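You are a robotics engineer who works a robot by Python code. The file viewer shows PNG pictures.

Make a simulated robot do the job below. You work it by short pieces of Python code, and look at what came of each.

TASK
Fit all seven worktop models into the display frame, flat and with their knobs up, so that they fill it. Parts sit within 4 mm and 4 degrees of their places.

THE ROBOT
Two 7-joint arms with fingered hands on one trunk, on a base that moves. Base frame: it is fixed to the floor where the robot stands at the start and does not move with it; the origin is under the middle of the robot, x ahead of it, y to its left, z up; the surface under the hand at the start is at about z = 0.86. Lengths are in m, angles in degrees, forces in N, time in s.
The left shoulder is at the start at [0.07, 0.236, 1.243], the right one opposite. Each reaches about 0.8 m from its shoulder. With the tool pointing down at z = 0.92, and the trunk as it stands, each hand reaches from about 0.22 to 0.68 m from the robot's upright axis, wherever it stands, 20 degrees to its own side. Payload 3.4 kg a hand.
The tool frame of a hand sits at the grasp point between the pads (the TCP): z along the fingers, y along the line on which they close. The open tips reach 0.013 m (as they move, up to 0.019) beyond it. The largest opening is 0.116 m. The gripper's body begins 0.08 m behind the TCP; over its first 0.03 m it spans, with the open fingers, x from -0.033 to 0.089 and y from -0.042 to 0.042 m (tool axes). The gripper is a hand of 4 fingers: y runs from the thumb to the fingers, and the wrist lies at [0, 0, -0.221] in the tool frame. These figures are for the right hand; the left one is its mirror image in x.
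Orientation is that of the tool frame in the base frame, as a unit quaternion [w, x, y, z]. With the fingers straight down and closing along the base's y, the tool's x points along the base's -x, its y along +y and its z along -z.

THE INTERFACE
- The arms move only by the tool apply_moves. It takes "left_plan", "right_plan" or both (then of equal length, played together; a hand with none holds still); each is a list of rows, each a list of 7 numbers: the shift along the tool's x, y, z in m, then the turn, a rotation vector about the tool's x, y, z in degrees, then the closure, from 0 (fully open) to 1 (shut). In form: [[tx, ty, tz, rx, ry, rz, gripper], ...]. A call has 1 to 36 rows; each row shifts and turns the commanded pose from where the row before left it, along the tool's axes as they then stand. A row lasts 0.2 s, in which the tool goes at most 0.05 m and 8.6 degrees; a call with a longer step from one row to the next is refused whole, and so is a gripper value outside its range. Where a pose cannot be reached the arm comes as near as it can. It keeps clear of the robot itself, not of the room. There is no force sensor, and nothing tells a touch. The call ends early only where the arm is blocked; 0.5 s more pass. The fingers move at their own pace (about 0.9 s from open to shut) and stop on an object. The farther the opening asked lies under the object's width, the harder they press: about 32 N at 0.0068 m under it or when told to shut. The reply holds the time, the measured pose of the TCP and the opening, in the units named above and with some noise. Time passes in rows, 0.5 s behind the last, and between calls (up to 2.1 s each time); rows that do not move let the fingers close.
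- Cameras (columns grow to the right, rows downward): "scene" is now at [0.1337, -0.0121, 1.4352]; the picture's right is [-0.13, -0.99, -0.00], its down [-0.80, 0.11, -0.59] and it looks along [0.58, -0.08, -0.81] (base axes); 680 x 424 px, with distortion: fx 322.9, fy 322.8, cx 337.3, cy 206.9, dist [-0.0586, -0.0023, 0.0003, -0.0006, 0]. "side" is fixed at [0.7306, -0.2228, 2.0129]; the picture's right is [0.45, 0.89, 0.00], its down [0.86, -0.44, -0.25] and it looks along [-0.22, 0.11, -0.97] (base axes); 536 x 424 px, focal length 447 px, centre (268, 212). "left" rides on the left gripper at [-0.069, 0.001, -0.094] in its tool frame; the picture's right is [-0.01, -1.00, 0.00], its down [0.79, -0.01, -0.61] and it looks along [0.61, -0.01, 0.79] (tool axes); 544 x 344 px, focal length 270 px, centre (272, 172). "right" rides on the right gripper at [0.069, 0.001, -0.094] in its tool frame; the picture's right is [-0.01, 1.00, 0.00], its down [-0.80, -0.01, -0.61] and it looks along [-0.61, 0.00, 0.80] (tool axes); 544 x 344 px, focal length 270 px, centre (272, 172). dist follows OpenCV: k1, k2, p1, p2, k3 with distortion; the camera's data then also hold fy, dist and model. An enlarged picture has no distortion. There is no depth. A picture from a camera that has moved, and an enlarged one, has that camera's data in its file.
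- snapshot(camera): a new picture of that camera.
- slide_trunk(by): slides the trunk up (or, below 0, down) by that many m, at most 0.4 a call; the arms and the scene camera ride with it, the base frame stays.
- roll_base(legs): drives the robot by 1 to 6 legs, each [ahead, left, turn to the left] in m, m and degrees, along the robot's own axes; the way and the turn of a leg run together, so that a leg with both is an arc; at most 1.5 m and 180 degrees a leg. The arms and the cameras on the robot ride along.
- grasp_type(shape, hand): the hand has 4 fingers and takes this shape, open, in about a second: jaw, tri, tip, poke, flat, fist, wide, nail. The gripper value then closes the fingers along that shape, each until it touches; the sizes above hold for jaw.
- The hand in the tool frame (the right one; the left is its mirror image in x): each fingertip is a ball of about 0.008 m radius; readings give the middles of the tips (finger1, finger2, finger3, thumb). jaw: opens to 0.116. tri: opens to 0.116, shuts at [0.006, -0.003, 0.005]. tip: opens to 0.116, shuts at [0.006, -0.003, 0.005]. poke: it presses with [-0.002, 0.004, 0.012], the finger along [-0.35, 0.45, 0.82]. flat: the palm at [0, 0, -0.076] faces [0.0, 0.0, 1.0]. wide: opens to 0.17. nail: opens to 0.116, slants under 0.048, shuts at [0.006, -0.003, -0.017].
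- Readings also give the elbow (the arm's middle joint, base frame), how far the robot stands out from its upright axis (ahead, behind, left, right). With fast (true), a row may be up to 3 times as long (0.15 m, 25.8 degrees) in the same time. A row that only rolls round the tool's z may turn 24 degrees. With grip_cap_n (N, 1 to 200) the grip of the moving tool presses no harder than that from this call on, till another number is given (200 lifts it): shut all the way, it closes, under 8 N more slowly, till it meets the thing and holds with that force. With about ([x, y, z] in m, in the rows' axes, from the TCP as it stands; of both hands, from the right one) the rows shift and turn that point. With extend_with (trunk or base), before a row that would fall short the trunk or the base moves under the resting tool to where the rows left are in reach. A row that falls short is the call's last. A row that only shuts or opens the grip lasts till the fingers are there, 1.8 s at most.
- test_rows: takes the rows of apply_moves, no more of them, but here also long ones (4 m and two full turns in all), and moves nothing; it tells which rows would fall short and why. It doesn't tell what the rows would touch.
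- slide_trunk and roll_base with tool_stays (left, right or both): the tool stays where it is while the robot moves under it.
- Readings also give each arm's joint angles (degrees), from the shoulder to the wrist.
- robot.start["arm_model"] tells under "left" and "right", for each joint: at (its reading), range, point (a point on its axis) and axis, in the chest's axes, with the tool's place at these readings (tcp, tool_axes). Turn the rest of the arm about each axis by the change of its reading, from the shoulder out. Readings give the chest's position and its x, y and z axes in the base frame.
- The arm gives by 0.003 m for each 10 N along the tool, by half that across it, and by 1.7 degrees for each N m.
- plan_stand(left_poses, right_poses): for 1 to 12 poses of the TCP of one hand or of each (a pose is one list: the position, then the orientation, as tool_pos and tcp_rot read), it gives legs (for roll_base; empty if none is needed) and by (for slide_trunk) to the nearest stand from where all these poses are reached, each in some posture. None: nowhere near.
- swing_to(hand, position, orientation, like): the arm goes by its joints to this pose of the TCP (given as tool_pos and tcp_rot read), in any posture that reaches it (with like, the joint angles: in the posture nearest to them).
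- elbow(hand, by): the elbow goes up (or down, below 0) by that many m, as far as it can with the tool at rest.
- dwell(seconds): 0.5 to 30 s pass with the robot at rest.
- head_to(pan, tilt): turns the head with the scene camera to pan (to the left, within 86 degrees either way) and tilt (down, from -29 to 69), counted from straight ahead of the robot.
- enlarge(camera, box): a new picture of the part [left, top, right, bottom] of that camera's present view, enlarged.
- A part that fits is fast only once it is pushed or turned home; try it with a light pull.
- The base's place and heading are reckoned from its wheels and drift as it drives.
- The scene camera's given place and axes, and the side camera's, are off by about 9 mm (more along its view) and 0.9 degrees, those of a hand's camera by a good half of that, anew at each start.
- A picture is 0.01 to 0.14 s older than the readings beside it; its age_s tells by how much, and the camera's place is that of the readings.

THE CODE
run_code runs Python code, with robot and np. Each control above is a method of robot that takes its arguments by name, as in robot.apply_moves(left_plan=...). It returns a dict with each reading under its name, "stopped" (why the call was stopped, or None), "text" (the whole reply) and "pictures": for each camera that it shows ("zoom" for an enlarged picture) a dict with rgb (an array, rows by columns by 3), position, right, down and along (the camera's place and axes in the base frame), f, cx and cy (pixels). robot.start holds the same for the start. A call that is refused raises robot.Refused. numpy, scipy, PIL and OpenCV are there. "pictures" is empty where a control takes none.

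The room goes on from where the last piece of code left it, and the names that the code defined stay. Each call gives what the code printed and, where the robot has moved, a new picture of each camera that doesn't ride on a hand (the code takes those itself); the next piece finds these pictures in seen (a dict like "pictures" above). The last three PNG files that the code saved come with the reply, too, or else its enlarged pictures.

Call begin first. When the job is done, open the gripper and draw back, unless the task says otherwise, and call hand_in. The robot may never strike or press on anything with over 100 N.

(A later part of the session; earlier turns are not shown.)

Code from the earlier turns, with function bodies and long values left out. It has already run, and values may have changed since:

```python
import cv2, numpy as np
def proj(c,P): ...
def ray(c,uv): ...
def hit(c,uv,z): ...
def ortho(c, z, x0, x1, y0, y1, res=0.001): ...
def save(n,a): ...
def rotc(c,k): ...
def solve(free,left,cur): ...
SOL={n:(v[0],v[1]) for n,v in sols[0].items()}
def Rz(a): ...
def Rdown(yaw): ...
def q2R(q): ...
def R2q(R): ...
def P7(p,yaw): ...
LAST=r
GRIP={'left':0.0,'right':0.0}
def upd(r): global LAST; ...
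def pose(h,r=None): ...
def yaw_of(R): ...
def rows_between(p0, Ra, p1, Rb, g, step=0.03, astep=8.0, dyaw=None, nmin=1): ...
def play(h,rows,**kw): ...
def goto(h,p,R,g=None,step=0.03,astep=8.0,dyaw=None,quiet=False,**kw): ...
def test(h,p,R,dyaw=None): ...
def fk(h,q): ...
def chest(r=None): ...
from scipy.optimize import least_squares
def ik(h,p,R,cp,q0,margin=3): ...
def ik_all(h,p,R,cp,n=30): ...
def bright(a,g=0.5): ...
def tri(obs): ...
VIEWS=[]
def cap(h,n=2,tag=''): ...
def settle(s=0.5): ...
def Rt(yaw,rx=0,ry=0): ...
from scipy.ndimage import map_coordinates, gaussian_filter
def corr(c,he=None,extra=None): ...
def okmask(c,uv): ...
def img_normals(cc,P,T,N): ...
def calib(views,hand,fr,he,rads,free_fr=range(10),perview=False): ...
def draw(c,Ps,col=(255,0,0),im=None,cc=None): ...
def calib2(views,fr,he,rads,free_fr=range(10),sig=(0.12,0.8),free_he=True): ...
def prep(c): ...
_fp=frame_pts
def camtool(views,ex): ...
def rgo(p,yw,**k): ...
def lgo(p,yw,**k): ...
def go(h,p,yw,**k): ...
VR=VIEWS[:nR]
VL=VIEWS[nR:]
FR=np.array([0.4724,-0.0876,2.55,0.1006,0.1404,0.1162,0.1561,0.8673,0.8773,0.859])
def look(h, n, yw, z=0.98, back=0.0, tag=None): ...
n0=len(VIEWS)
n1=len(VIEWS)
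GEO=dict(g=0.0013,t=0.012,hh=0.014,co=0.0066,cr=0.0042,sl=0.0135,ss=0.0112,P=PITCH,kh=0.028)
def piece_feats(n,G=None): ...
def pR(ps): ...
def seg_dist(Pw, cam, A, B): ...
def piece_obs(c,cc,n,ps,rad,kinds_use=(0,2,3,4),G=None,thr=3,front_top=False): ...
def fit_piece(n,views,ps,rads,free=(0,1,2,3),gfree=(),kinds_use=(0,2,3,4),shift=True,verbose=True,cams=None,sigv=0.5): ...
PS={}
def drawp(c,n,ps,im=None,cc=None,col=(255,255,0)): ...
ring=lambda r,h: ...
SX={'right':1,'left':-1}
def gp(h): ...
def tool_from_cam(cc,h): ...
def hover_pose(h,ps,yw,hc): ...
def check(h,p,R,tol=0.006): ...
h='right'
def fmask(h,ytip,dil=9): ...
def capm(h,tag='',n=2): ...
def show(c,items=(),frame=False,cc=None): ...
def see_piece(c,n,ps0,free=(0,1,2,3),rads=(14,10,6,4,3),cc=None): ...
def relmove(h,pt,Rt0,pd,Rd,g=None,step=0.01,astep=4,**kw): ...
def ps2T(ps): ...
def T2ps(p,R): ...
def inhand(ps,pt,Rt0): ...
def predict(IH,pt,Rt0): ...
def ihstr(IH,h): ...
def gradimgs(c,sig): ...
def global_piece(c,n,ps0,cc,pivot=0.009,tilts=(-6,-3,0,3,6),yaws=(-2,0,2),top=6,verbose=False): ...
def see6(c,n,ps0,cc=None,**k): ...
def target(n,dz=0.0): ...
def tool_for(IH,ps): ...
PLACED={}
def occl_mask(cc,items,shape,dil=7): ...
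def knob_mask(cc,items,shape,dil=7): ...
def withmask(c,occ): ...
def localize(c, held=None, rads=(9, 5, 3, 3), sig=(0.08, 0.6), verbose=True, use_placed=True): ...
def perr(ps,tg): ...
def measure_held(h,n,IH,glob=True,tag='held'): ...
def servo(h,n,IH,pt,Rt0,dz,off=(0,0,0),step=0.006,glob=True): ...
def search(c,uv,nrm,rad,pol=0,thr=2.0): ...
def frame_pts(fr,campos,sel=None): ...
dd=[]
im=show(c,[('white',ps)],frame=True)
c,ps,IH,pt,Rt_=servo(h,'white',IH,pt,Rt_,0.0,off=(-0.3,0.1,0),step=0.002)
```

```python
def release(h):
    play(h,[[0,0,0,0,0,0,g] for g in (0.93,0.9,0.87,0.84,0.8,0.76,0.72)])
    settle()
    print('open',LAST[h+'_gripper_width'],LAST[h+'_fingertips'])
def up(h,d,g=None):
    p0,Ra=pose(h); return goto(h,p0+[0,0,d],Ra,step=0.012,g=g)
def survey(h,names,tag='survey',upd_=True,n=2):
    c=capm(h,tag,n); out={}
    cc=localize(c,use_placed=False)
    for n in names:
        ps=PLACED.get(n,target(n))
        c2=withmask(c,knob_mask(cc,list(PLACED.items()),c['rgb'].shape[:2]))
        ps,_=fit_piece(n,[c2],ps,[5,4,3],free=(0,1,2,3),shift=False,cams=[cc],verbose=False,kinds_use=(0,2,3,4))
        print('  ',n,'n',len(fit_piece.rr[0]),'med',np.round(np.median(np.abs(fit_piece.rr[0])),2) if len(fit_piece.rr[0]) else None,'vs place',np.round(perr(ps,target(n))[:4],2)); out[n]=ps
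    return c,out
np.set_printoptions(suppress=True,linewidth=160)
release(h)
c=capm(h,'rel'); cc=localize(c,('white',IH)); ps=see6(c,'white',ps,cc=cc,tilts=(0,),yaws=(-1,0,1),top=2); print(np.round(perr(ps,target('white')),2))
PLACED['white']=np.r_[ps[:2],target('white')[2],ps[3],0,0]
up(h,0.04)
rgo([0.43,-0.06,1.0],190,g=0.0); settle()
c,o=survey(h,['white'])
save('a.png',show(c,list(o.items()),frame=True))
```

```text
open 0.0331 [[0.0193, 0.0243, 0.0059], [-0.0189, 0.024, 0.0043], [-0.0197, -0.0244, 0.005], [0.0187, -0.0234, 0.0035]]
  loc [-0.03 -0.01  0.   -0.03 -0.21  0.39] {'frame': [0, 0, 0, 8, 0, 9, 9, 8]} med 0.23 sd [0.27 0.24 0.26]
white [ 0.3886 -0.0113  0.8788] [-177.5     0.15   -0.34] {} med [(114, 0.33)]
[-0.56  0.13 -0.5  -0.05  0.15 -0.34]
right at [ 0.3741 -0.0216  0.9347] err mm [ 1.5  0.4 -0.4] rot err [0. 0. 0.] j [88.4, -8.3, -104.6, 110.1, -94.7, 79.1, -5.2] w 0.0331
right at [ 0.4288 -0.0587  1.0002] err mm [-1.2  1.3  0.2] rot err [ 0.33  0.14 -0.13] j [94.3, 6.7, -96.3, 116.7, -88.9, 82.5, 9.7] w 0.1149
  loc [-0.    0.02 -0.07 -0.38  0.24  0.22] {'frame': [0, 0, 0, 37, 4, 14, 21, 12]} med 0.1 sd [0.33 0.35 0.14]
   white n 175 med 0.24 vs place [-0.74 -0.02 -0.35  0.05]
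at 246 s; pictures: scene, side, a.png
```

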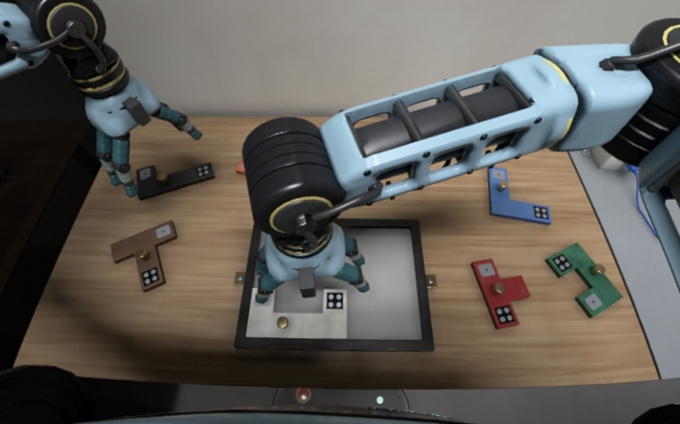

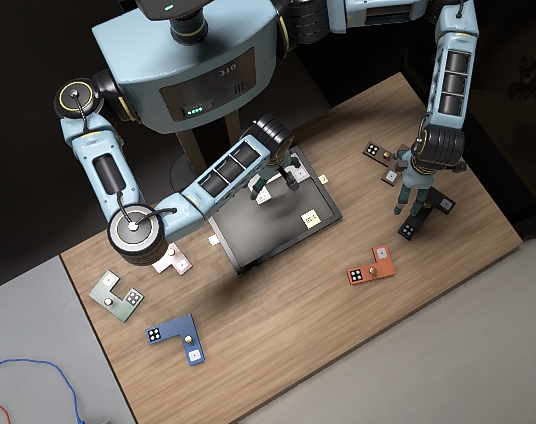

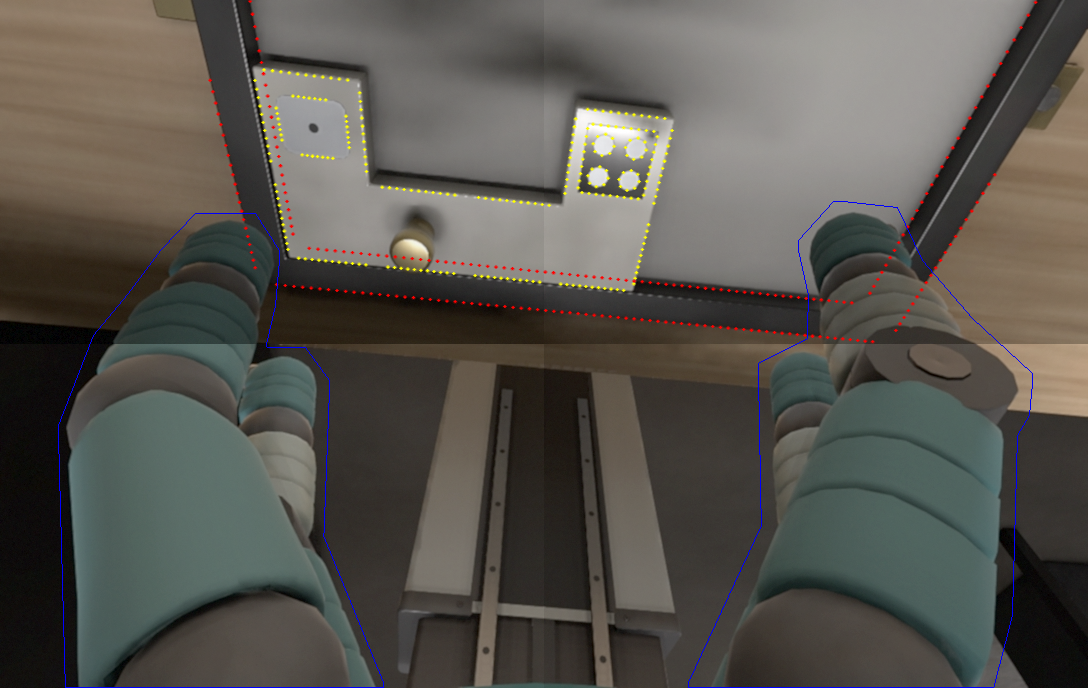

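```python
PLACED['white']=np.r_[o['white'][:2],0.879,o['white'][3],0,0]
def approach(h,n,yw):
    p,R=hover_pose(h,PS[n],yw,0.075); go(h,p,yw,g=0.7); check(h,p,R)
    p,R=hover_pose(h,PS[n],yw,0.042); go(h,p,yw,step=0.015); check(h,p,R)
    settle(); c=capm(h,'hover'); cc=corr(c); pt,Rt0=tool_from_cam(cc,h)
    ps=see_piece(c,n,PS[n],rads=(10,7,5,4,3))
    if np.abs(ps[:3]-PS[n][:3]).max()>0.004: save('a.png',show(c,[(n,ps)])); raise RuntimeError('fit far from the earlier pose')
    for it,hc in enumerate([0.014,0.0105,0.0105,0.0105,0.0105]):
        pd,Rd=hover_pose(h,ps,yw,hc); r=relmove(h,pt,Rt0,pd,Rd); settle()
        if r['stopped']: raise RuntimeError('stopped')
        c=capm(h,'low'); cc=corr(c); pt,Rt0=tool_from_cam(cc,h)
        ps=global_piece(c,n,np.r_[ps[:4],0,0],cc,tilts=(0,),yaws=(0,),top=1); ps[4:]=0
        ps=see_piece(c,n,ps,rads=(6,4,3))
        e=(Rt0.T@(ps[:3]-pt)-gp(h))*1000
        print('  knob vs grip point',np.round(e,2))
        if it>0 and abs(e[0])<0.5 and abs(e[1])<0.7 and abs(e[2]-10.5)<0.8: break
    return c,ps,pt,Rt0
def grab(h,n,ps,cap_n=14):
    play(h,[[0,0,0,0,0,0,0.8]])
    play(h,[[0,0,0,0,0,0,1.0]],grip_cap_n=cap_n); settle(); print('  tips',LAST[h+'_fingertips'])
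    c=capm(h,'grip'); cc=corr(c); pt,Rt0=tool_from_cam(cc,h); ps2=see6(c,n,ps,cc=cc,tilts=(-2,0,2),yaws=(-1,0,1),top=3); IH=inhand(ps2,pt,Rt0); print('  ',ihstr(IH,h))
    play(h,[[0,0,-0.003,0,0,0,1.0]]*6); settle()
    c=capm(h,'lift'); cc=corr(c); pt,Rt0=tool_from_cam(cc,h); ps2=see6(c,n,predict(IH,pt,Rt0),cc=cc); IH=inhand(ps2,pt,Rt0); print('  ',ihstr(IH,h),LAST[h+'_fingertips'])
    return c,ps2,IH
h='right'; n='green'
rgo([0.52,-0.35,1.0],200)
c,ps,pt,Rt_=approach(h,n,208)
save('a.png',show(c,[(n,ps)]))
c,ps,IH=grab(h,n,ps)
save('b.png',show(c,[(n,ps)]))
```

```text
right at [ 0.5202 -0.3547  0.9991] err mm [ 0.2 -4.7 -0.9] rot err [0.05 0.36 0.28] j [99.3, 70.5, -104.1, 130.3, -90.8, 84.0, -50.8] w 0.1149
right at [ 0.4896 -0.5607  0.9518] err mm [0.1 3.5 1.2] rot err [-0.14 -0.39 -0.12] j [91.1, 102.1, -104.0, 119.3, -96.8, 78.6, -100.2] w 0.0358
right at [ 0.4893 -0.5636  0.9182] err mm [-0.2  0.6  0.6] rot err [ 0.    0.47 -0.12] j [87.6, 99.5, -107.1, 116.5, -98.5, 72.9, -100.0] w 0.0358
green [ 0.5057 -0.5541  0.8714] [27.6  0.   0. ] {} med [(94, 0.8)]
green [ 0.5064 -0.5557  0.8709] [28.36  0.    0.  ] {} med [(82, 0.72)]
  knob vs grip point [ 0.18  0.28 13.84]
green [ 0.5073 -0.5549  0.871 ] [28.55  0.    0.  ] {} med [(81, 0.63)]
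  knob vs grip point [-0.08 -0.21 10.03]
  tips [[0.0193, 0.0112, 0.004], [-0.019, 0.0053, 0.0036], [-0.019, -0.006, 0.0046], [0.0189, -0.0132, 0.004]]
green [ 0.5068 -0.5548  0.873 ] [28.14 -2.06 -0.25] {} med [(72, 0.39)]
   in hand mm [-0.62 -0.54  7.72] rot [-179.77    2.12   -0.51]
green [ 0.5073 -0.5551  0.8897] [28.15 -3.01 -1.13] {} med [(73, 0.27)]
   in hand mm [-0.58 -0.46  7.02] rot [-179.74    3.3    -0.18] [[0.0187, 0.011, 0.0027], [-0.019, 0.0053, 0.0036], [-0.019, -0.006, 0.0046], [0.0189, -0.0132, 0.004]]
at 261 s; pictures: scene, side, a.png, b.png
```

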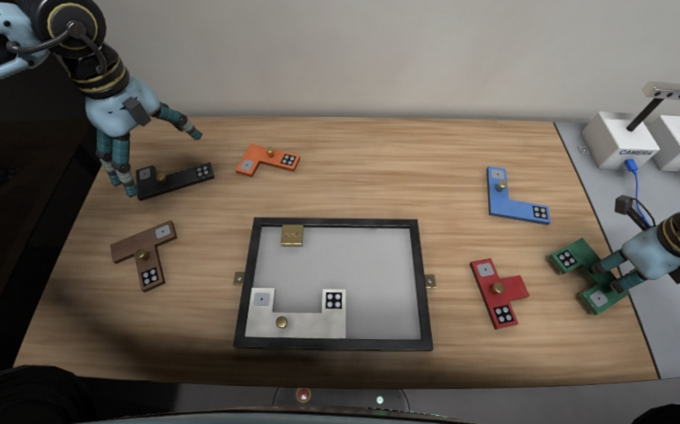

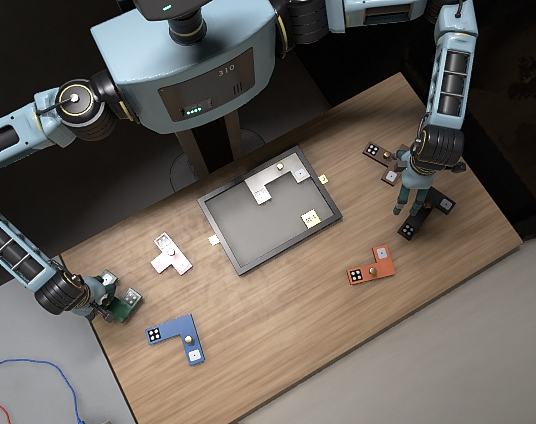

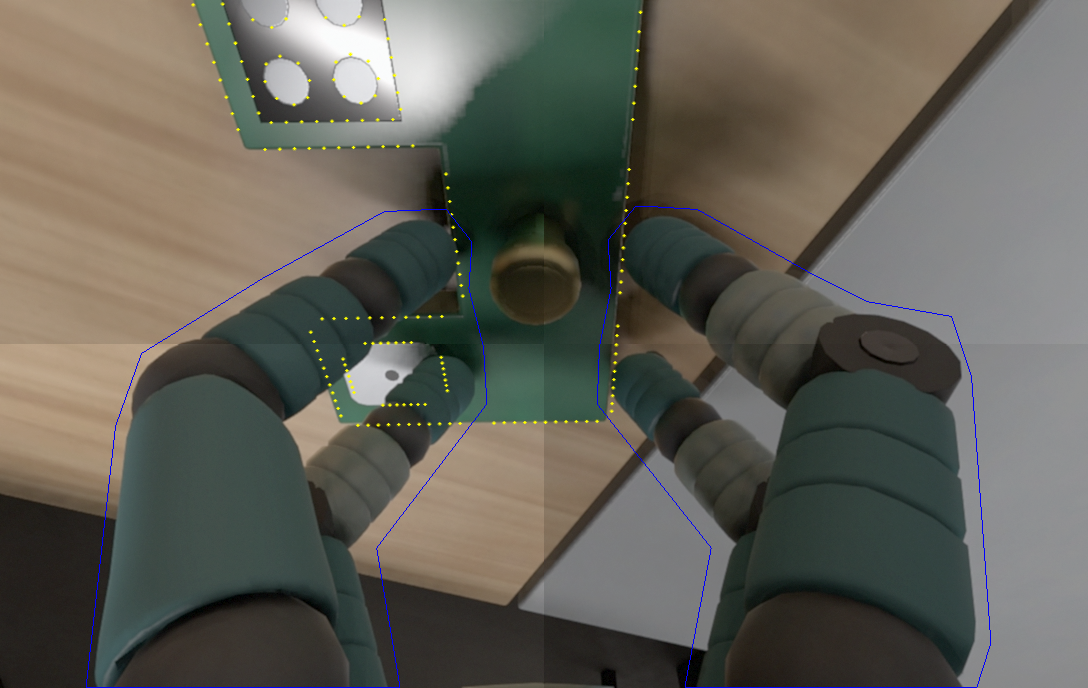

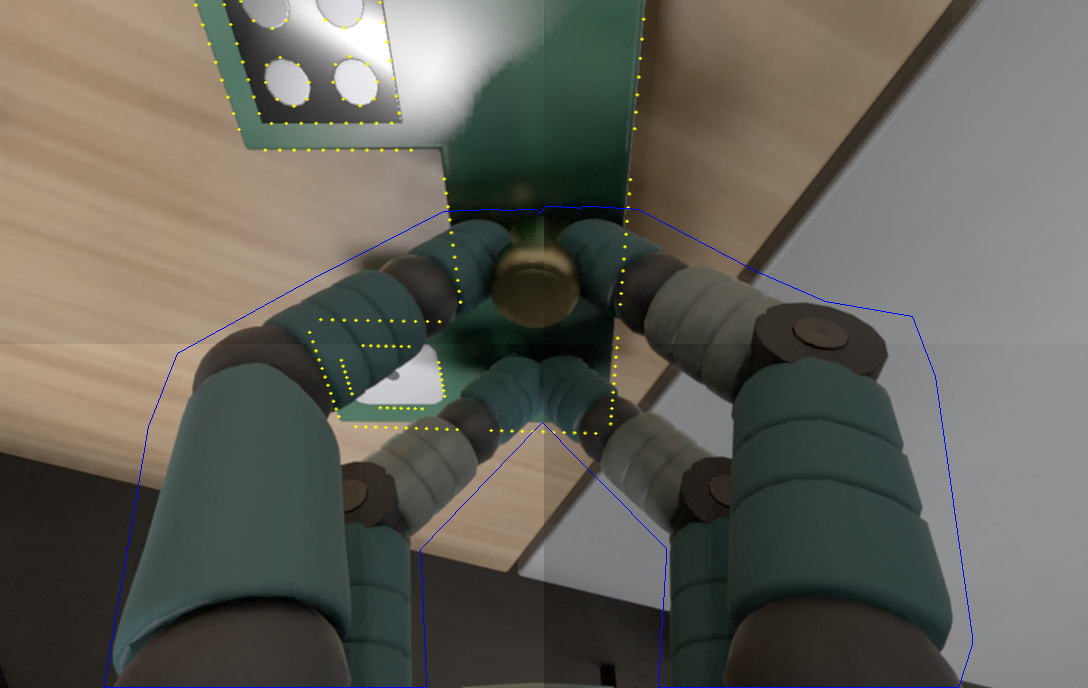

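```python
_pf=piece_feats
GEO.update(hz=0.0,cz=0.0,sz=0.0)
def piece_feats(n,G=None):
    G=G or GEO; P,T,N,pol,kind=_pf(n,G); P=P.copy()
    P[kind==2,2]+=G['hz'];P[kind==3,2]+=G['sz'];P[kind==4,2]+=G['cz']
    return P,T,N,pol,kind
for n_ in ['white','green','red','blue','black','brown','orange']:
    vs=[v for v in VIEWS[n0:n1+6] if v['tag']==n_]
    fit_piece(n_,vs,PS[n_],[4,3,3],gfree=('hz','cz','sz','g','hh','cr'))
vs=[v for v in VIEWS if v['tag'] in('low','hover')]
fit_piece('white',vs[:4]+[v for v in VIEWS if v['tag'] in('white','white_obl')],PS['white'],[8,6,4,3,3],gfree=('hz','cz','sz','g','hh','cr','P'),sigv=1)
fit_piece('green',vs[4:]+[v for v in VIEWS if v['tag'] in('green',)],PS['green'],[8,6,4,3,3],gfree=('hz','cz','sz','g','hh','cr','P'),sigv=1)
z=robot.enlarge(camera='right',box=[100,0,230,82])
```

```text
white [ 0.7066 -0.1549  0.8705] [-11.67   0.     0.  ] {'hz': np.float64(0.5), 'cz': np.float64(0.76), 'sz': np.float64(1.09), 'g': np.float64(0.71), 'hh': np.float64(13.73), 'cr': np.float64(4.31)} med [(160, 0.18), (171, 0.13)]
green [ 0.5064 -0.5555  0.8717] [27.61  0.    0.  ] {'hz': np.float64(-0.22), 'cz': np.float64(0.22), 'sz': np.float64(-0.0), 'g': np.float64(1.21), 'hh': np.float64(13.74), 'cr': np.float64(4.17)} med [(167, 0.27), (166, 0.3)]
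red [ 0.4639 -0.365   0.8701] [13.03  0.    0.  ] {'hz': np.float64(0.82), 'cz': np.float64(1.17), 'sz': np.float64(1.09), 'g': np.float64(0.58), 'hh': np.float64(13.84), 'cr': np.float64(4.2)} med [(166, 0.2), (156, 0.2), (154, 0.12)]
blue [ 0.6789 -0.4142  0.8706] [-7.9  0.   0. ] {'hz': np.float64(0.84), 'cz': np.float64(1.34), 'sz': np.float64(1.58), 'g': np.float64(0.46), 'hh': np.float64(13.89), 'cr': np.float64(4.1)} med [(84, 0.17), (174, 0.17)]
black [0.6567 0.2823 0.8685] [24.73  0.    0.  ] {'hz': np.float64(1.14), 'cz': np.float64(1.32), 'sz': np.float64(0.8), 'g': np.float64(0.57), 'hh': np.float64(13.88), 'cr': np.float64(4.29)} med [(134, 0.15), (86, 0.28)]
brown [0.4885 0.2608 0.8696] [30.48  0.    0.  ] {'hz': np.float64(1.16), 'cz': np.float64(1.25), 'sz': np.float64(1.1), 'g': np.float64(0.47), 'hh': np.float64(13.9), 'cr': np.float64(4.09)} med [(142, 0.22), (154, 0.17)]
orange [0.7409 0.0683 0.8717] [-13.98   0.     0.  ] {'hz': np.float64(-0.12), 'cz': np.float64(0.14), 'sz': np.float64(-0.7), 'g': np.float64(1.12), 'hh': np.float64(13.85), 'cr': np.float64(4.2)} med [(162, 0.2), (131, 0.2)]
white [ 0.7072 -0.1547  0.8693] [-11.64   0.     0.  ] {'hz': np.float64(0.65), 'cz': np.float64(1.0), 'sz': np.float64(1.24), 'g': np.float64(0.52), 'hh': np.float64(13.86), 'cr': np.float64(4.26), 'P': np.float64(40.03)} med [(122, 0.18), (99, 0.18), (96, 0.19), (96, 0.16), (159, 0.24), (172, 0.17), (158, 0.15)]
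green [ 0.5059 -0.5551  0.8701] [27.6  0.   0. ] {'hz': np.float64(1.34), 'cz': np.float64(1.49), 'sz': np.float64(1.34), 'g': np.float64(0.49), 'hh': np.float64(13.8), 'cr': np.float64(3.88), 'P': np.float64(39.89)} med [(97, 0.58), (83, 0.37), (84, 0.27), (168, 0.2), (164, 0.4)]
at 261 s; pictures: 553_zoom.png
```

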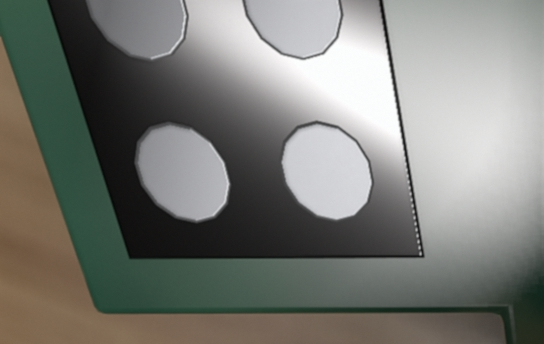

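```python
GEO.update(hz=0.0002,cz=0.0005,sz=0.0004,g=0.00055,P=0.03995,hh=0.01385); PITCH=0.03995
def piece_feats(n,G=None):
    G=G or GEO; P,T,N,pol,kind=_pf(n,G); P=P.copy()
    P[kind==0,2]-=0.0007;P[kind==2,2]+=G['hz'];P[kind==3,2]+=G['sz'];P[kind==4,2]+=G['cz']
    return P,T,N,pol,kind
TIGHT=[[(510,228),(490,218),(460,222),(420,250),(390,262),(370,270),(330,288),(275,320),(235,335),(200,365),(190,395),(160,480),(112,640),(118,688),(345,688),(348,540),(340,440),(335,415),(400,372),(425,345),(455,325),(465,305),(495,285)],
[(560,228),(580,216),(610,220),(650,248),(680,262),(740,275),(790,302),(850,305),(887,340),(885,385),(920,500),(955,630),(940,688),(728,688),(730,480),(735,400),(680,368),(645,335),(620,318),(610,300),(580,285)],
[(540,358),(515,354),(480,375),(450,398),(415,420),(380,460),(345,462),(345,688),(412,688),(412,535),(470,480),(480,462),(500,435),(530,418),(542,395)],
[(542,358),(570,353),(605,375),(630,398),(665,418),(705,458),(732,460),(730,688),(668,688),(672,535),(610,475),(600,455),(580,430),(545,415)]]
MT=np.ones((688,1088),np.uint8)
for p in TIGHT: cv2.fillPoly(MT,[np.array(p,np.int32)],0)
MTIGHT={'right':cv2.erode(MT,np.ones((17,17),np.uint8))}
_capm=capm
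def capm(h,tag='',n=2):
    c=_capm(h,tag,n)
    if GRIP[h]==1.0 and h in MTIGHT: c['mask']=MTIGHT[h]
    return c
for v in VIEWS:
    if v['tag'] in('grip','lift','held'): v['mask']=MTIGHT['right']
for n_ in PS:
    vs=[v for v in VIEWS[n0:n1+6] if v['tag']==n_]; p_=PS[n_].copy(); p_[2]=0.8706
    PS[n_],_=fit_piece(n_,vs,p_,[4,3,3],free=(0,1,3))
for v in VIEWS[-2:]:
    cc=corr(v); pt,Rt_=tool_from_cam(cc,h); ps=see6(v,'green',predict(IH,pt,Rt_),cc=cc,verbose=False); print(ihstr(inhand(ps,pt,Rt_),h)); J=fit_piece.J; print('sd',np.round(0.5*np.sqrt(np.diag(np.linalg.inv(J.T@J))),2))
IH=inhand(ps,pt,Rt_)
save('a.png',show(v,[('green',ps)]))
v=[v for v in VIEWS if v['tag']=='survey'][0]; cc=corr(v,None,v['ex'])
p_,_=fit_piece('white',[v],PLACED['white'],[4,3,3],shift=False,cams=[cc]); print(perr(p_,target('white'))); PLACED['white']=p_
```

```text
black [0.6567 0.2822 0.8706] [24.78  0.    0.  ] {} med [(134, 0.22), (86, 0.26)]
orange [0.741  0.0684 0.8706] [-14.03   0.     0.  ] {} med [(160, 0.28), (132, 0.28)]
white [ 0.7067 -0.1547  0.8706] [-11.64   0.     0.  ] {} med [(159, 0.28), (171, 0.2)]
blue [ 0.6789 -0.4142  0.8706] [-7.88  0.    0.  ] {} med [(84, 0.18), (173, 0.22)]
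red [ 0.4638 -0.3649  0.8706] [13.03  0.    0.  ] {} med [(166, 0.19), (157, 0.22), (154, 0.14)]
green [ 0.5061 -0.5552  0.8706] [27.62  0.    0.  ] {} med [(167, 0.09), (165, 0.4)]
brown [0.4884 0.2608 0.8706] [30.48  0.    0.  ] {} med [(143, 0.34), (152, 0.17)]
green [ 0.5061 -0.5549  0.8702] [27.56  0.41 -0.03] {} med [(94, 0.37)]
in hand mm [-1.24 -0.72 10.58] rot [179.65  -0.17   0.45]
sd [0.06 0.04 0.2  0.07 0.25 0.13]
green [ 0.5065 -0.5552  0.8863] [27.41 -0.19 -0.73] {} med [(97, 0.33)]
in hand mm [-1.33 -0.73 10.35] rot [179.52   0.62   0.79]
sd [0.05 0.03 0.19 0.06 0.22 0.12]
white [ 0.3881 -0.0114  0.8784] [-177.38    0.      0.  ] {} med [(175, 0.26)]
[-0.89182676 -0.03198325 -0.86428474  0.06868431  0.          0.        ]
at 261 s; pictures: a.png
```

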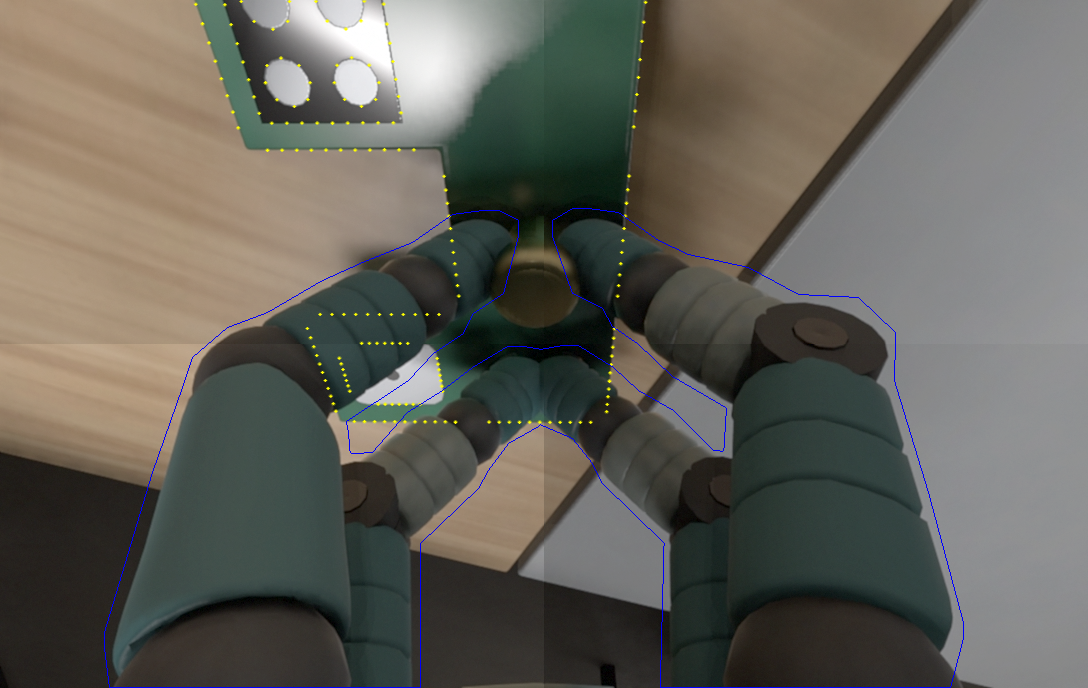

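```python
ZT=0.8786
def target(n,dz=0.0):
    k,(r_,c_)=SOL[n]
    p=Rz(FR[2])@np.array([(2-r_)*PITCH,(3-c_)*PITCH,0])+[FR[0],FR[1],ZT+dz]
    return np.r_[p,(FR[2]+90*k+180)%360-180,0,0]
def block_pts(b,campos):
    # b: near edge x, left y, right y, top z (frame axes)
    R=Rz(FR[2]); cl=R.T@(campos-np.array([FR[0],FR[1],0])); P=[];T=[];N=[];K=[]
    for k,(nn,val) in enumerate([((-1,0),b[0]),((0,1),b[1]),((0,-1),b[2])]):
        facing=(cl[0]<0.0605) if k==0 else (cl[1]>0.0995 if k==1 else cl[1]<0.0605)
        for s in np.arange(0.066,0.0941,0.002):
            p=[val,s] if k==0 else [s-0.001,val]
            P.append(p+[FR[7] if facing else b[3]]);N.append([*nn,0]);T.append([-nn[1],nn[0],0]);K.append(k+3*facing)
    return np.array(P)@R.T+[FR[0],FR[1],0],np.array(T,float)@R.T,np.array(N,float)@R.T,np.array(K)
BL=np.array([0.0605,0.0995,0.0605,0.8775])
for rad in (5,3):
    obs=[]
    for v in VR+VL:
        cc=corr(v,None,v['ex']); P,T,N,K=block_pts(BL,cc['position']); uv,nr,front=img_normals(cc,P,T,N)
        m,ok,b=search(v,uv,-nr,rad,2,thr=5); ok&=front&(K<3)
        obs.append((cc,ok,m[ok],nr[ok]))
    f=lambda x: np.concatenate([np.sum((proj(cc,block_pts(BL+x/1000,cc['position'])[0][ok])-m)*nr,1) for cc,ok,m,nr in obs])
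    s=least_squares(f,np.zeros(4),loss='cauchy',f_scale=0.5); BL=BL+s.x/1000
    print(np.round(BL*1000,2),len(s.fun),np.median(np.abs(s.fun)))
print('nominal cell lines',1.5*PITCH*1000,2.5*PITCH*1000)
n='green'
p0,Ra=pose(h); goto(h,p0+[0,0,0.06],Ra,step=0.012)
pd,Rd=tool_for(IH,target(n,0.07)); mid=np.array([0.52,-0.3,0.965])
goto(h,mid,Rd,step=0.02,astep=5); check(h,mid,Rd)
goto(h,pd,Rd,step=0.02,astep=5); check(h,pd,Rd)
pd,Rd=tool_for(IH,target(n,0.035)); goto(h,pd,Rd,step=0.012); settle()
c,ps,IH,pt,Rt_=measure_held(h,n,IH)
c,ps,IH,pt,Rt_=servo(h,n,IH,pt,Rt_,0.0155,off=(-0.3,0,0))
save('a.png',show(c,[(n,ps)]+list(PLACED.items()),frame=True))
```

```text
[ 60.91  99.03  60.58 876.94] 646 0.3101329963546331
[ 60.93  99.02  60.58 876.96] 637 0.31295536592262657
nominal cell lines 59.925 99.87499999999999
right at [ 0.4889 -0.5633  0.9633] err mm [-1.9  0.1  1. ] rot err [-0.08 -0.14  0.  ] j [89.3, 102.4, -99.4, 119.3, -94.8, 81.3, -100.8] w 0.0085
right at [ 0.5198 -0.3006  0.9656] err mm [-0.2 -0.6  0.6] rot err [-0.02 -0.12  0.17] j [86.6, 59.9, -97.0, 128.7, -96.7, 82.9, -24.2] w 0.0085
right at [ 0.4541 -0.0489  0.9652] err mm [0.9 0.6 1.5] rot err [ 0.1  -0.23  0.29] j [84.6, 6.3, -95.1, 109.9, -96.6, 85.7, 10.6] w 0.0085
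right at [ 0.453  -0.0498  0.9278] err mm [-0.2 -0.3 -0.9] rot err [-0.14 -0.01 -0.17] j [81.5, 6.0, -99.4, 108.5, -100.9, 82.3, 10.8] w 0.0085
  loc [-0.01  0.    0.   -0.65  0.18  0.7 ] {'frame': [0, 0, 0, 17, 15, 13, 14, 8], 'white': 14} med 0.34 sd [0.24 0.3  0.17]
green [ 0.4694 -0.0485  0.9122] [3.34 0.4  0.03] {} med [(102, 0.32)]
   in hand mm [-1.39 -1.09 10.78] rot [-179.51    0.13    0.66] | vs place (mm far, left, up; deg) [-1.26 -0.8  33.62  0.79  0.4   0.03]
  loc [-0.13 -0.09  0.04  0.42 -0.48  0.03] {'frame': [0, 0, 0, 25, 17, 9, 8, 1], 'white': 12} med 0.31 sd [0.31 0.21 0.16]
green [ 0.4722 -0.047   0.8933] [2.35 0.16 0.33] {} med [(102, 0.29)]
   in hand mm [-1.39 -1.11 10.77] rot [-179.52    0.07    0.68] | vs place (mm far, left, up; deg) [ 1.57  0.67 14.74 -0.2   0.16  0.33]
at 273 s; pictures: scene, side, a.png
```

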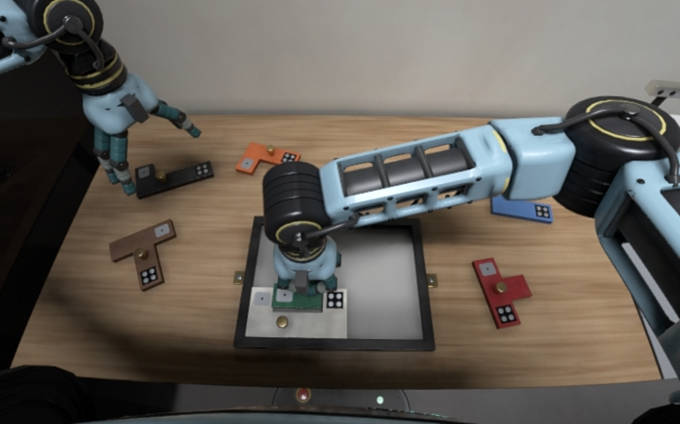

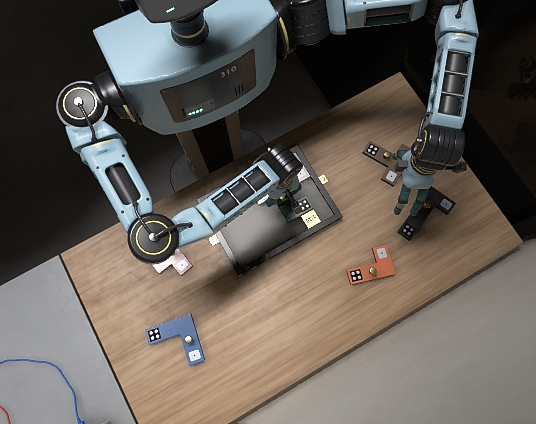

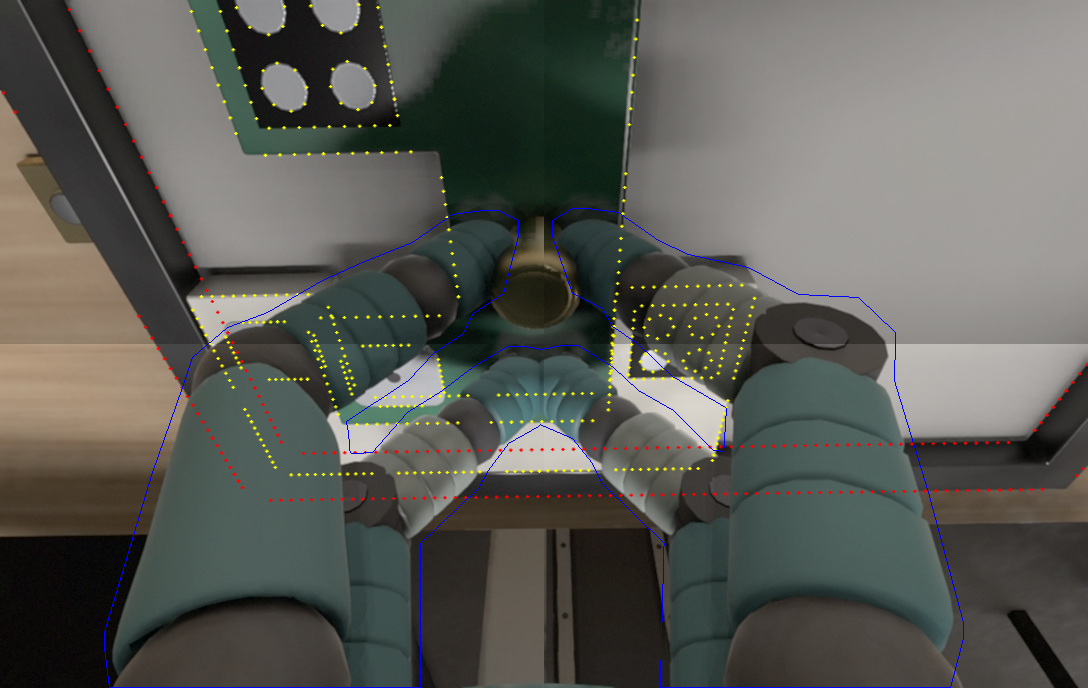

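```python
print(LAST['chest position'])
print(test('left',[0.54,0.09,0.985],Rt(60,0,22)))
lgo([0.56,0.13,1.02],60,ry=22); lgo([0.54,0.09,0.985],60,ry=22); settle()
def hand_mask(cc,h,pt,Rt0,shape):
    m=np.zeros(shape,np.uint8); tips=np.array(LAST[h+'_fingertips']); sx=SX[h]
    def sph(p,r): 
        return [np.array(p)+r*np.array(d) for d in [(1,0,0),(-1,0,0),(0,1,0),(0,-1,0),(0,0,1),(0,0,-1)]+[np.array((a,b,e))/1.732 for a in(1,-1) for b in(1,-1) for e in(1,-1)]]
    parts=[]
    for t in tips:
        s=np.sign(t[1]); y=abs(t[1])
        ch=[(t,0.010),((t[0],s*(y+0.013),-0.011),0.011),((t[0],s*(0.032+y*0.62),-0.04),0.016),((t[0],s*0.024,-0.095),0.018)]
        for a,b in zip(ch[:-1],ch[1:]): parts.append(sph(*a)+sph(*b))
    parts.append([(a*0.045,b*0.05,z) for a in(1,-1) for b in(1,-1) for z in(-0.075,-0.28)])
    parts.append(sph((sx*0.075,0,-0.10),0.028)+sph((sx*0.03,0,-0.15),0.02)); parts.append(sph((-sx*0.055,0,-0.10),0.028))
    for B in parts:
        W=np.array(B)@Rt0.T+pt
        W=W[((W-cc['position'])@cc['along'])>0.02]
        if len(W)>2: cv2.fillConvexPoly(m,cv2.convexHull(np.clip(proj(cc,W),-1e4,1e4).astype(np.int32)),1)
    return m
def observe(ho,h,n,ps,pt,Rt0,N=2):
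    v=capm(ho,'obs',N); shp=v['rgb'].shape[:2]; cc=corr(v)
    v2=withmask(v,hand_mask(cc,h,pt,Rt0,shp)); v['mask']=v2['mask']
    v3=withmask(v,occl_mask(cc,[(n,ps)],shp,11)); cc=localize(v3); v['ex']=v3['ex']
    return v,cc
c,ps,IH,pt,Rt_=measure_held(h,n,IH)
v,cv_=observe('left',h,n,ps,pt,Rt_)
po=see6(v,n,ps,cc=cv_,tilts=(0,),yaws=(0,),top=1); print('observer',np.round(perr(po,target(n)),2)); J=fit_piece.J; print('sd',np.round(0.5*np.sqrt(np.diag(np.linalg.inv(J.T@J))),2))
save('a.png',show(v,[(n,ps)]+list(PLACED.items()),frame=True))
```

```text
[0.1585, -0.1132, 1.2374]
every row is in reach
left fingertips at the last pose, as now bent (base frame): [[0.49, 0.135, 0.973], [0.472, 0.105, 0.987], [0.586, 0.039, 0.987], [0.604, 0.069, 0.973]]
left at [0.5584 0.1296 1.0178] err mm [-1.6 -0.4 -2.2] rot err [-0.01 -0.19 -0.2 ] j [112.7, 68.8, -118.3, 110.1, -62.8, 77.9, 4.8] w 0.1159
left at [0.5404 0.0888 0.9858] err mm [ 0.4 -1.2  0.8] rot err [-0.12  0.31  0.04] j [108.6, 65.5, -119.2, 115.4, -66.1, 70.1, 11.6] w 0.1159
  loc [-0.13 -0.09  0.04  0.47 -0.53  0.05] {'frame': [0, 0, 0, 25, 17, 9, 8, 1], 'white': 12} med 0.33 sd [0.31 0.21 0.16]
green [ 0.4721 -0.0469  0.8934] [2.36 0.13 0.31] {} med [(102, 0.3)]
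   in hand mm [-1.39 -1.1  10.72] rot [-179.52    0.09    0.7 ] | vs place (mm far, left, up; deg) [ 1.54  0.69 14.81 -0.19  0.13  0.31]
  loc [-0.07  0.03  0.01  1.3   0.35  1.07] {'frame': [0, 62, 0, 21, 25, 34, 1, 0], 'white': 28} med 0.3 sd [0.26 0.26 0.35]
green [ 0.4744 -0.0465  0.8954] [ 2.19 -0.1  -0.06] {} med [(124, 0.13)]
observer [ 3.79  1.06 16.79 -0.36 -0.1  -0.06]
sd [0.34 0.46 0.31 0.16 0.13 0.13]
at 276 s; pictures: scene, side, a.png
```

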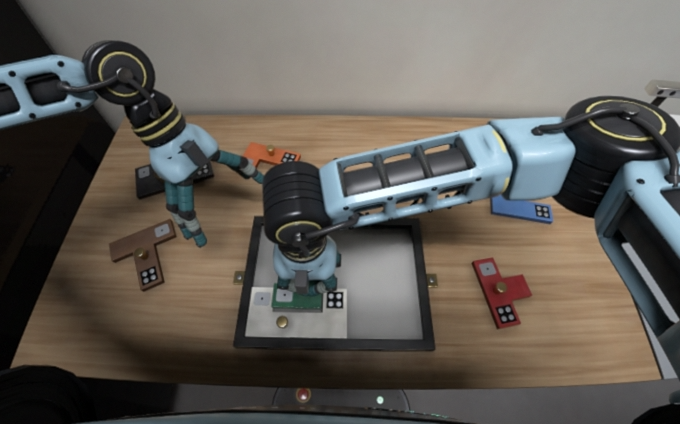

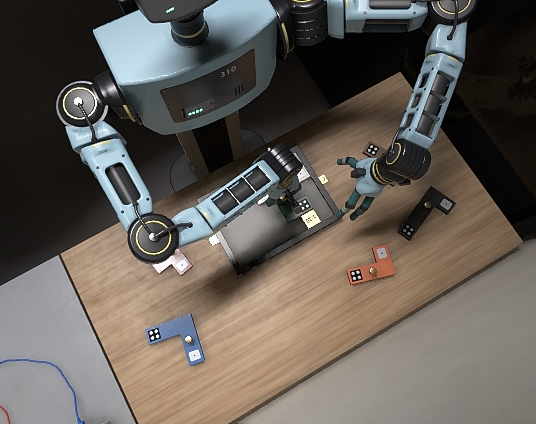

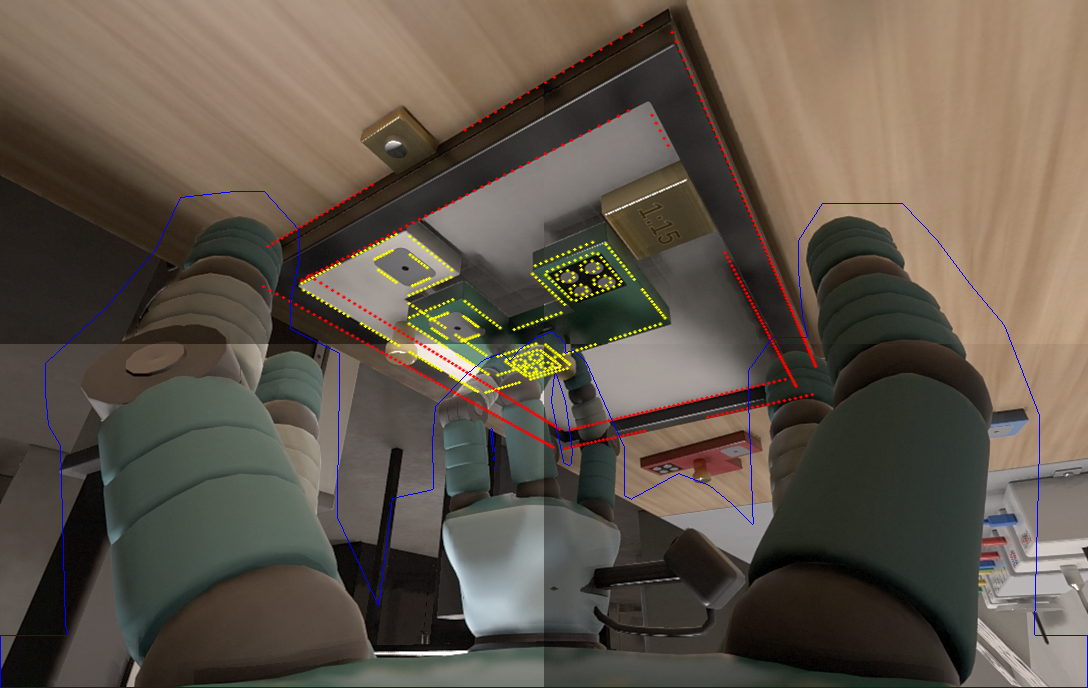

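```python
def frame_pts(fr,campos,sel=None):
    P,T,N,pol,sel,kinds=_fp(fr,campos,sel); pol=np.where(kinds==3,2,pol)
    cl=Rz(fr[2]).T@(campos-np.array([fr[0],fr[1],0]))
    k=~((kinds==2)&sel[2])
    for kk,(ax,sg) in zip((1,3,5,7),[(0,1),(0,-1),(1,1),(1,-1)]):
        if cl[ax]*sg>fr[5+ax]-0.02: k&=kinds!=kk
    Pb,Tb,Nb,Kb=block_pts(BL,campos); kb=Kb<3
    return np.vstack([P[k],Pb[kb]]),np.vstack([T[k],Tb[kb]]),np.vstack([N[k],-Nb[kb]]),np.r_[pol[k],np.full(kb.sum(),2)],sel,np.r_[kinds[k],8+Kb[kb]]
v3=withmask(v,occl_mask(corr(v),[(n,ps)],v['rgb'].shape[:2],11)); cv_=localize(v3); v['ex']=v3['ex']
po=see6(v,n,ps,cc=cv_,tilts=(0,),yaws=(0,),top=1); print('observer',np.round(perr(po,target(n)),2))
cc=localize(c,(n,IH))
pj,_=fit_piece(n,[c,v],ps,[4,3,3],free=range(6),shift=True,cams=[cc,cv_],sigv=0.3); print('joint',np.round(perr(pj,target(n)),2),np.round(fit_piece.sh,2))
im=show(v,[(n,ps)]+list(PLACED.items()),frame=True); save('a.png',cv2.resize(im[60:404,270:814],None,fx=2,fy=2,interpolation=cv2.INTER_CUBIC))
```

```text
loc [-0.01  0.04 -0.01 -1.08 -0.59 -0.02] {'frame': [22, 0, 0, 20, 25, 0, 2, 0, 0, 0, 15], 'white': 28} med 0.34 sd [0.34 0.26 0.36]
green [ 0.4719 -0.0472  0.8941] [ 2.17 -0.04 -0.06] {} med [(124, 0.13)]
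observer [ 1.25  0.47 15.49 -0.38 -0.04 -0.06]
  loc [-0.13 -0.09  0.04  0.47 -0.53  0.05] {'frame': [0, 0, 0, 25, 17, 9, 8, 1], 'white': 12} med 0.33 sd [0.31 0.21 0.16]
green [ 0.472  -0.0472  0.894 ] [ 2.17 -0.06 -0.02] {} med [(100, 0.29), (124, 0.13)]
joint [ 1.39  0.47 15.41 -0.38 -0.06 -0.02] [[-0.16 -0.07  0.04]
 [ 0.16  0.07 -0.04]]
at 276 s; pictures: a.png
```

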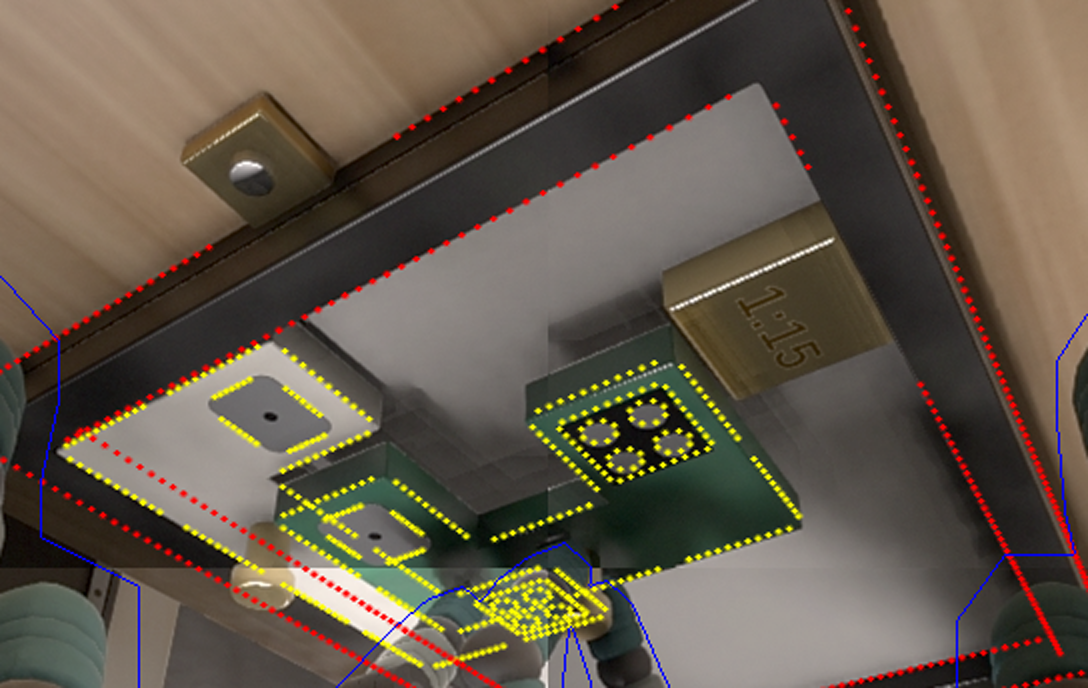

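```python
OTHER={'left':'right','right':'left'}
def measure2(h,n,IH,obs=True):
    c=capm(h,'held'); cc=localize(c,(n,IH),verbose=False); pt,Rt0=tool_from_cam(cc,h)
    ps=global_piece(c,n,predict(IH,pt,Rt0),cc,tilts=(-2,0,2),yaws=(-1,0,1),top=3)
    ps,_=fit_piece(n,[c],ps,[4,3,3],free=range(6),shift=False,cams=[cc],verbose=False); own=perr(ps,target(n)); v=None
    if obs:
        ho=OTHER[h]; v=capm(ho,'obs'); shp=v['rgb'].shape[:2]; cv0=corr(v)
        v['mask']=withmask(v,hand_mask(cv0,h,pt,Rt0,shp))['mask']
        v3=withmask(v,occl_mask(cv0,[(n,ps)],shp,11)); cv0=localize(v3,verbose=False); v['ex']=v3['ex']
        v['mask']=withmask(v,knob_mask(cv0,list(PLACED.items()),shp))['mask']
        ps,_=fit_piece(n,[c,v],ps,[4,3,3],free=range(6),shift=True,cams=[cc,cv0],sigv=0.3,verbose=False)
        pt=pt+fit_piece.sh[0]/1000
    IH=inhand(ps,pt,Rt0)
    print('  own',np.round(own,2),'JOINT',np.round(perr(ps,target(n)),2),[(len(a),round(float(np.median(np.abs(a))),2) if len(a) else None) for a in fit_piece.rr],'\n     ',ihstr(IH,h),'ex',np.round(c['ex'][3:],1),np.round(v['ex'][3:],1) if obs else '','trunk',LAST['chest position'][2])
    return dict(c=c,v=v,ps=ps,IH=IH,pt=pt,R=Rt0)
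def step_to(h,n,M,dz,off=(0,0,0),step=0.003,obs=True,level=True,dead=0.0):
    tg=target(n,dz); tg[:2]+=(Rz(FR[2])@np.array([off[0],off[1],0]))[:2]/1000; tg[3]+=off[2]
    if not level: tg[4:]=M['ps'][4:]
    pd,Rd=tool_for(M['IH'],tg); r=relmove(h,M['pt'],M['R'],pd,Rd,step=step)
    if r['stopped']: raise RuntimeError('stopped')
    settle()
    return measure2(h,n,M['IH'],obs)
def align(h,n,M,dz,off,tol=0.35,atol=0.25,nmax=5,obs=True):
    for i in range(nmax):
        M=step_to(h,n,M,dz,off,obs=obs); e=perr(M['ps'],target(n,dz))
        if abs(e[0]-off[0])<tol and abs(e[1]-off[1])<tol and abs(e[3]-off[2])<atol and abs(e[2])<0.8: break
    return M
def show2(M,n):
    its=[(n,M['ps'])]+[(k,p) for k,p in PLACED.items() if k!=n]
    save('a.png',show(M['c'],its,frame=True))
    if M['v'] is not None: save('b.png',show(M['v'],[(n,M['ps'])]))
M=measure2(h,n,IH)
M=align(h,n,M,0.014,(-0.4,0,0))
show2(M,n)
```

```text
own [ 1.52  0.69 14.81 -0.19  0.14  0.32] JOINT [ 1.41  0.48 15.45 -0.37 -0.06 -0.01] [(98, 0.26), (120, 0.13)] 
      in hand mm [-1.38 -0.94 10.16] rot [-179.7     0.3     1.01] ex [ 0.5 -0.5  0.1] [-1.  -0.5  0. ] trunk 1.2374
  own [-0.73  0.65 13.29  0.38  0.05  0.48] JOINT [-0.49  0.43 14.05  0.18 -0.2   0.13] [(101, 0.29), (119, 0.12)] 
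      in hand mm [-1.39 -0.95 10.13] rot [-179.72    0.32    1.04] ex [ 0.1 -0.3  0.9] [-0.5 -0.4  0.2] trunk 1.2374
  own [-0.17 -0.31 13.78  0.29  0.48  0.15] JOINT [-0.17 -0.5  14.39  0.11  0.27 -0.17] [(99, 0.27), (120, 0.12)] 
      in hand mm [-1.38 -0.95 10.18] rot [-179.7     0.27    1.01] ex [-0.6 -0.   0.6] [-0.7 -0.4  0.2] trunk 1.2374
  own [-1.1   0.3  13.34  0.28 -0.14  0.24] JOINT [-0.89  0.08 14.02  0.12 -0.38 -0.05] [(101, 0.28), (120, 0.13)] 
      in hand mm [-1.39 -0.96 10.19] rot [-179.69    0.27    0.99] ex [-0.1  0.3  1.1] [-0.3 -0.4  0.2] trunk 1.2374
  own [-1.16  0.21 13.98 -0.22  0.29  0.44] JOINT [-0.92  0.   14.6  -0.4   0.04  0.14] [(100, 0.26), (116, 0.11)] 
      in hand mm [-1.39 -0.95 10.16] rot [-179.71    0.28    1.  ] ex [ 0.3 -0.5 -0.6] [-0.4 -0.4  0.1] trunk 1.2374
  own [-0.03  0.23 13.23  0.36  0.55  0.32] JOINT [-0.06 -0.   13.9   0.15  0.3  -0.04] [(99, 0.28), (119, 0.13)] 
      in hand mm [-1.4  -0.95 10.16] rot [-179.74    0.26    1.05] ex [-0.4 -0.   0.3] [-1.  -0.5  0. ] trunk 1.2374
at 281 s; pictures: scene, side, a.png, b.png
```

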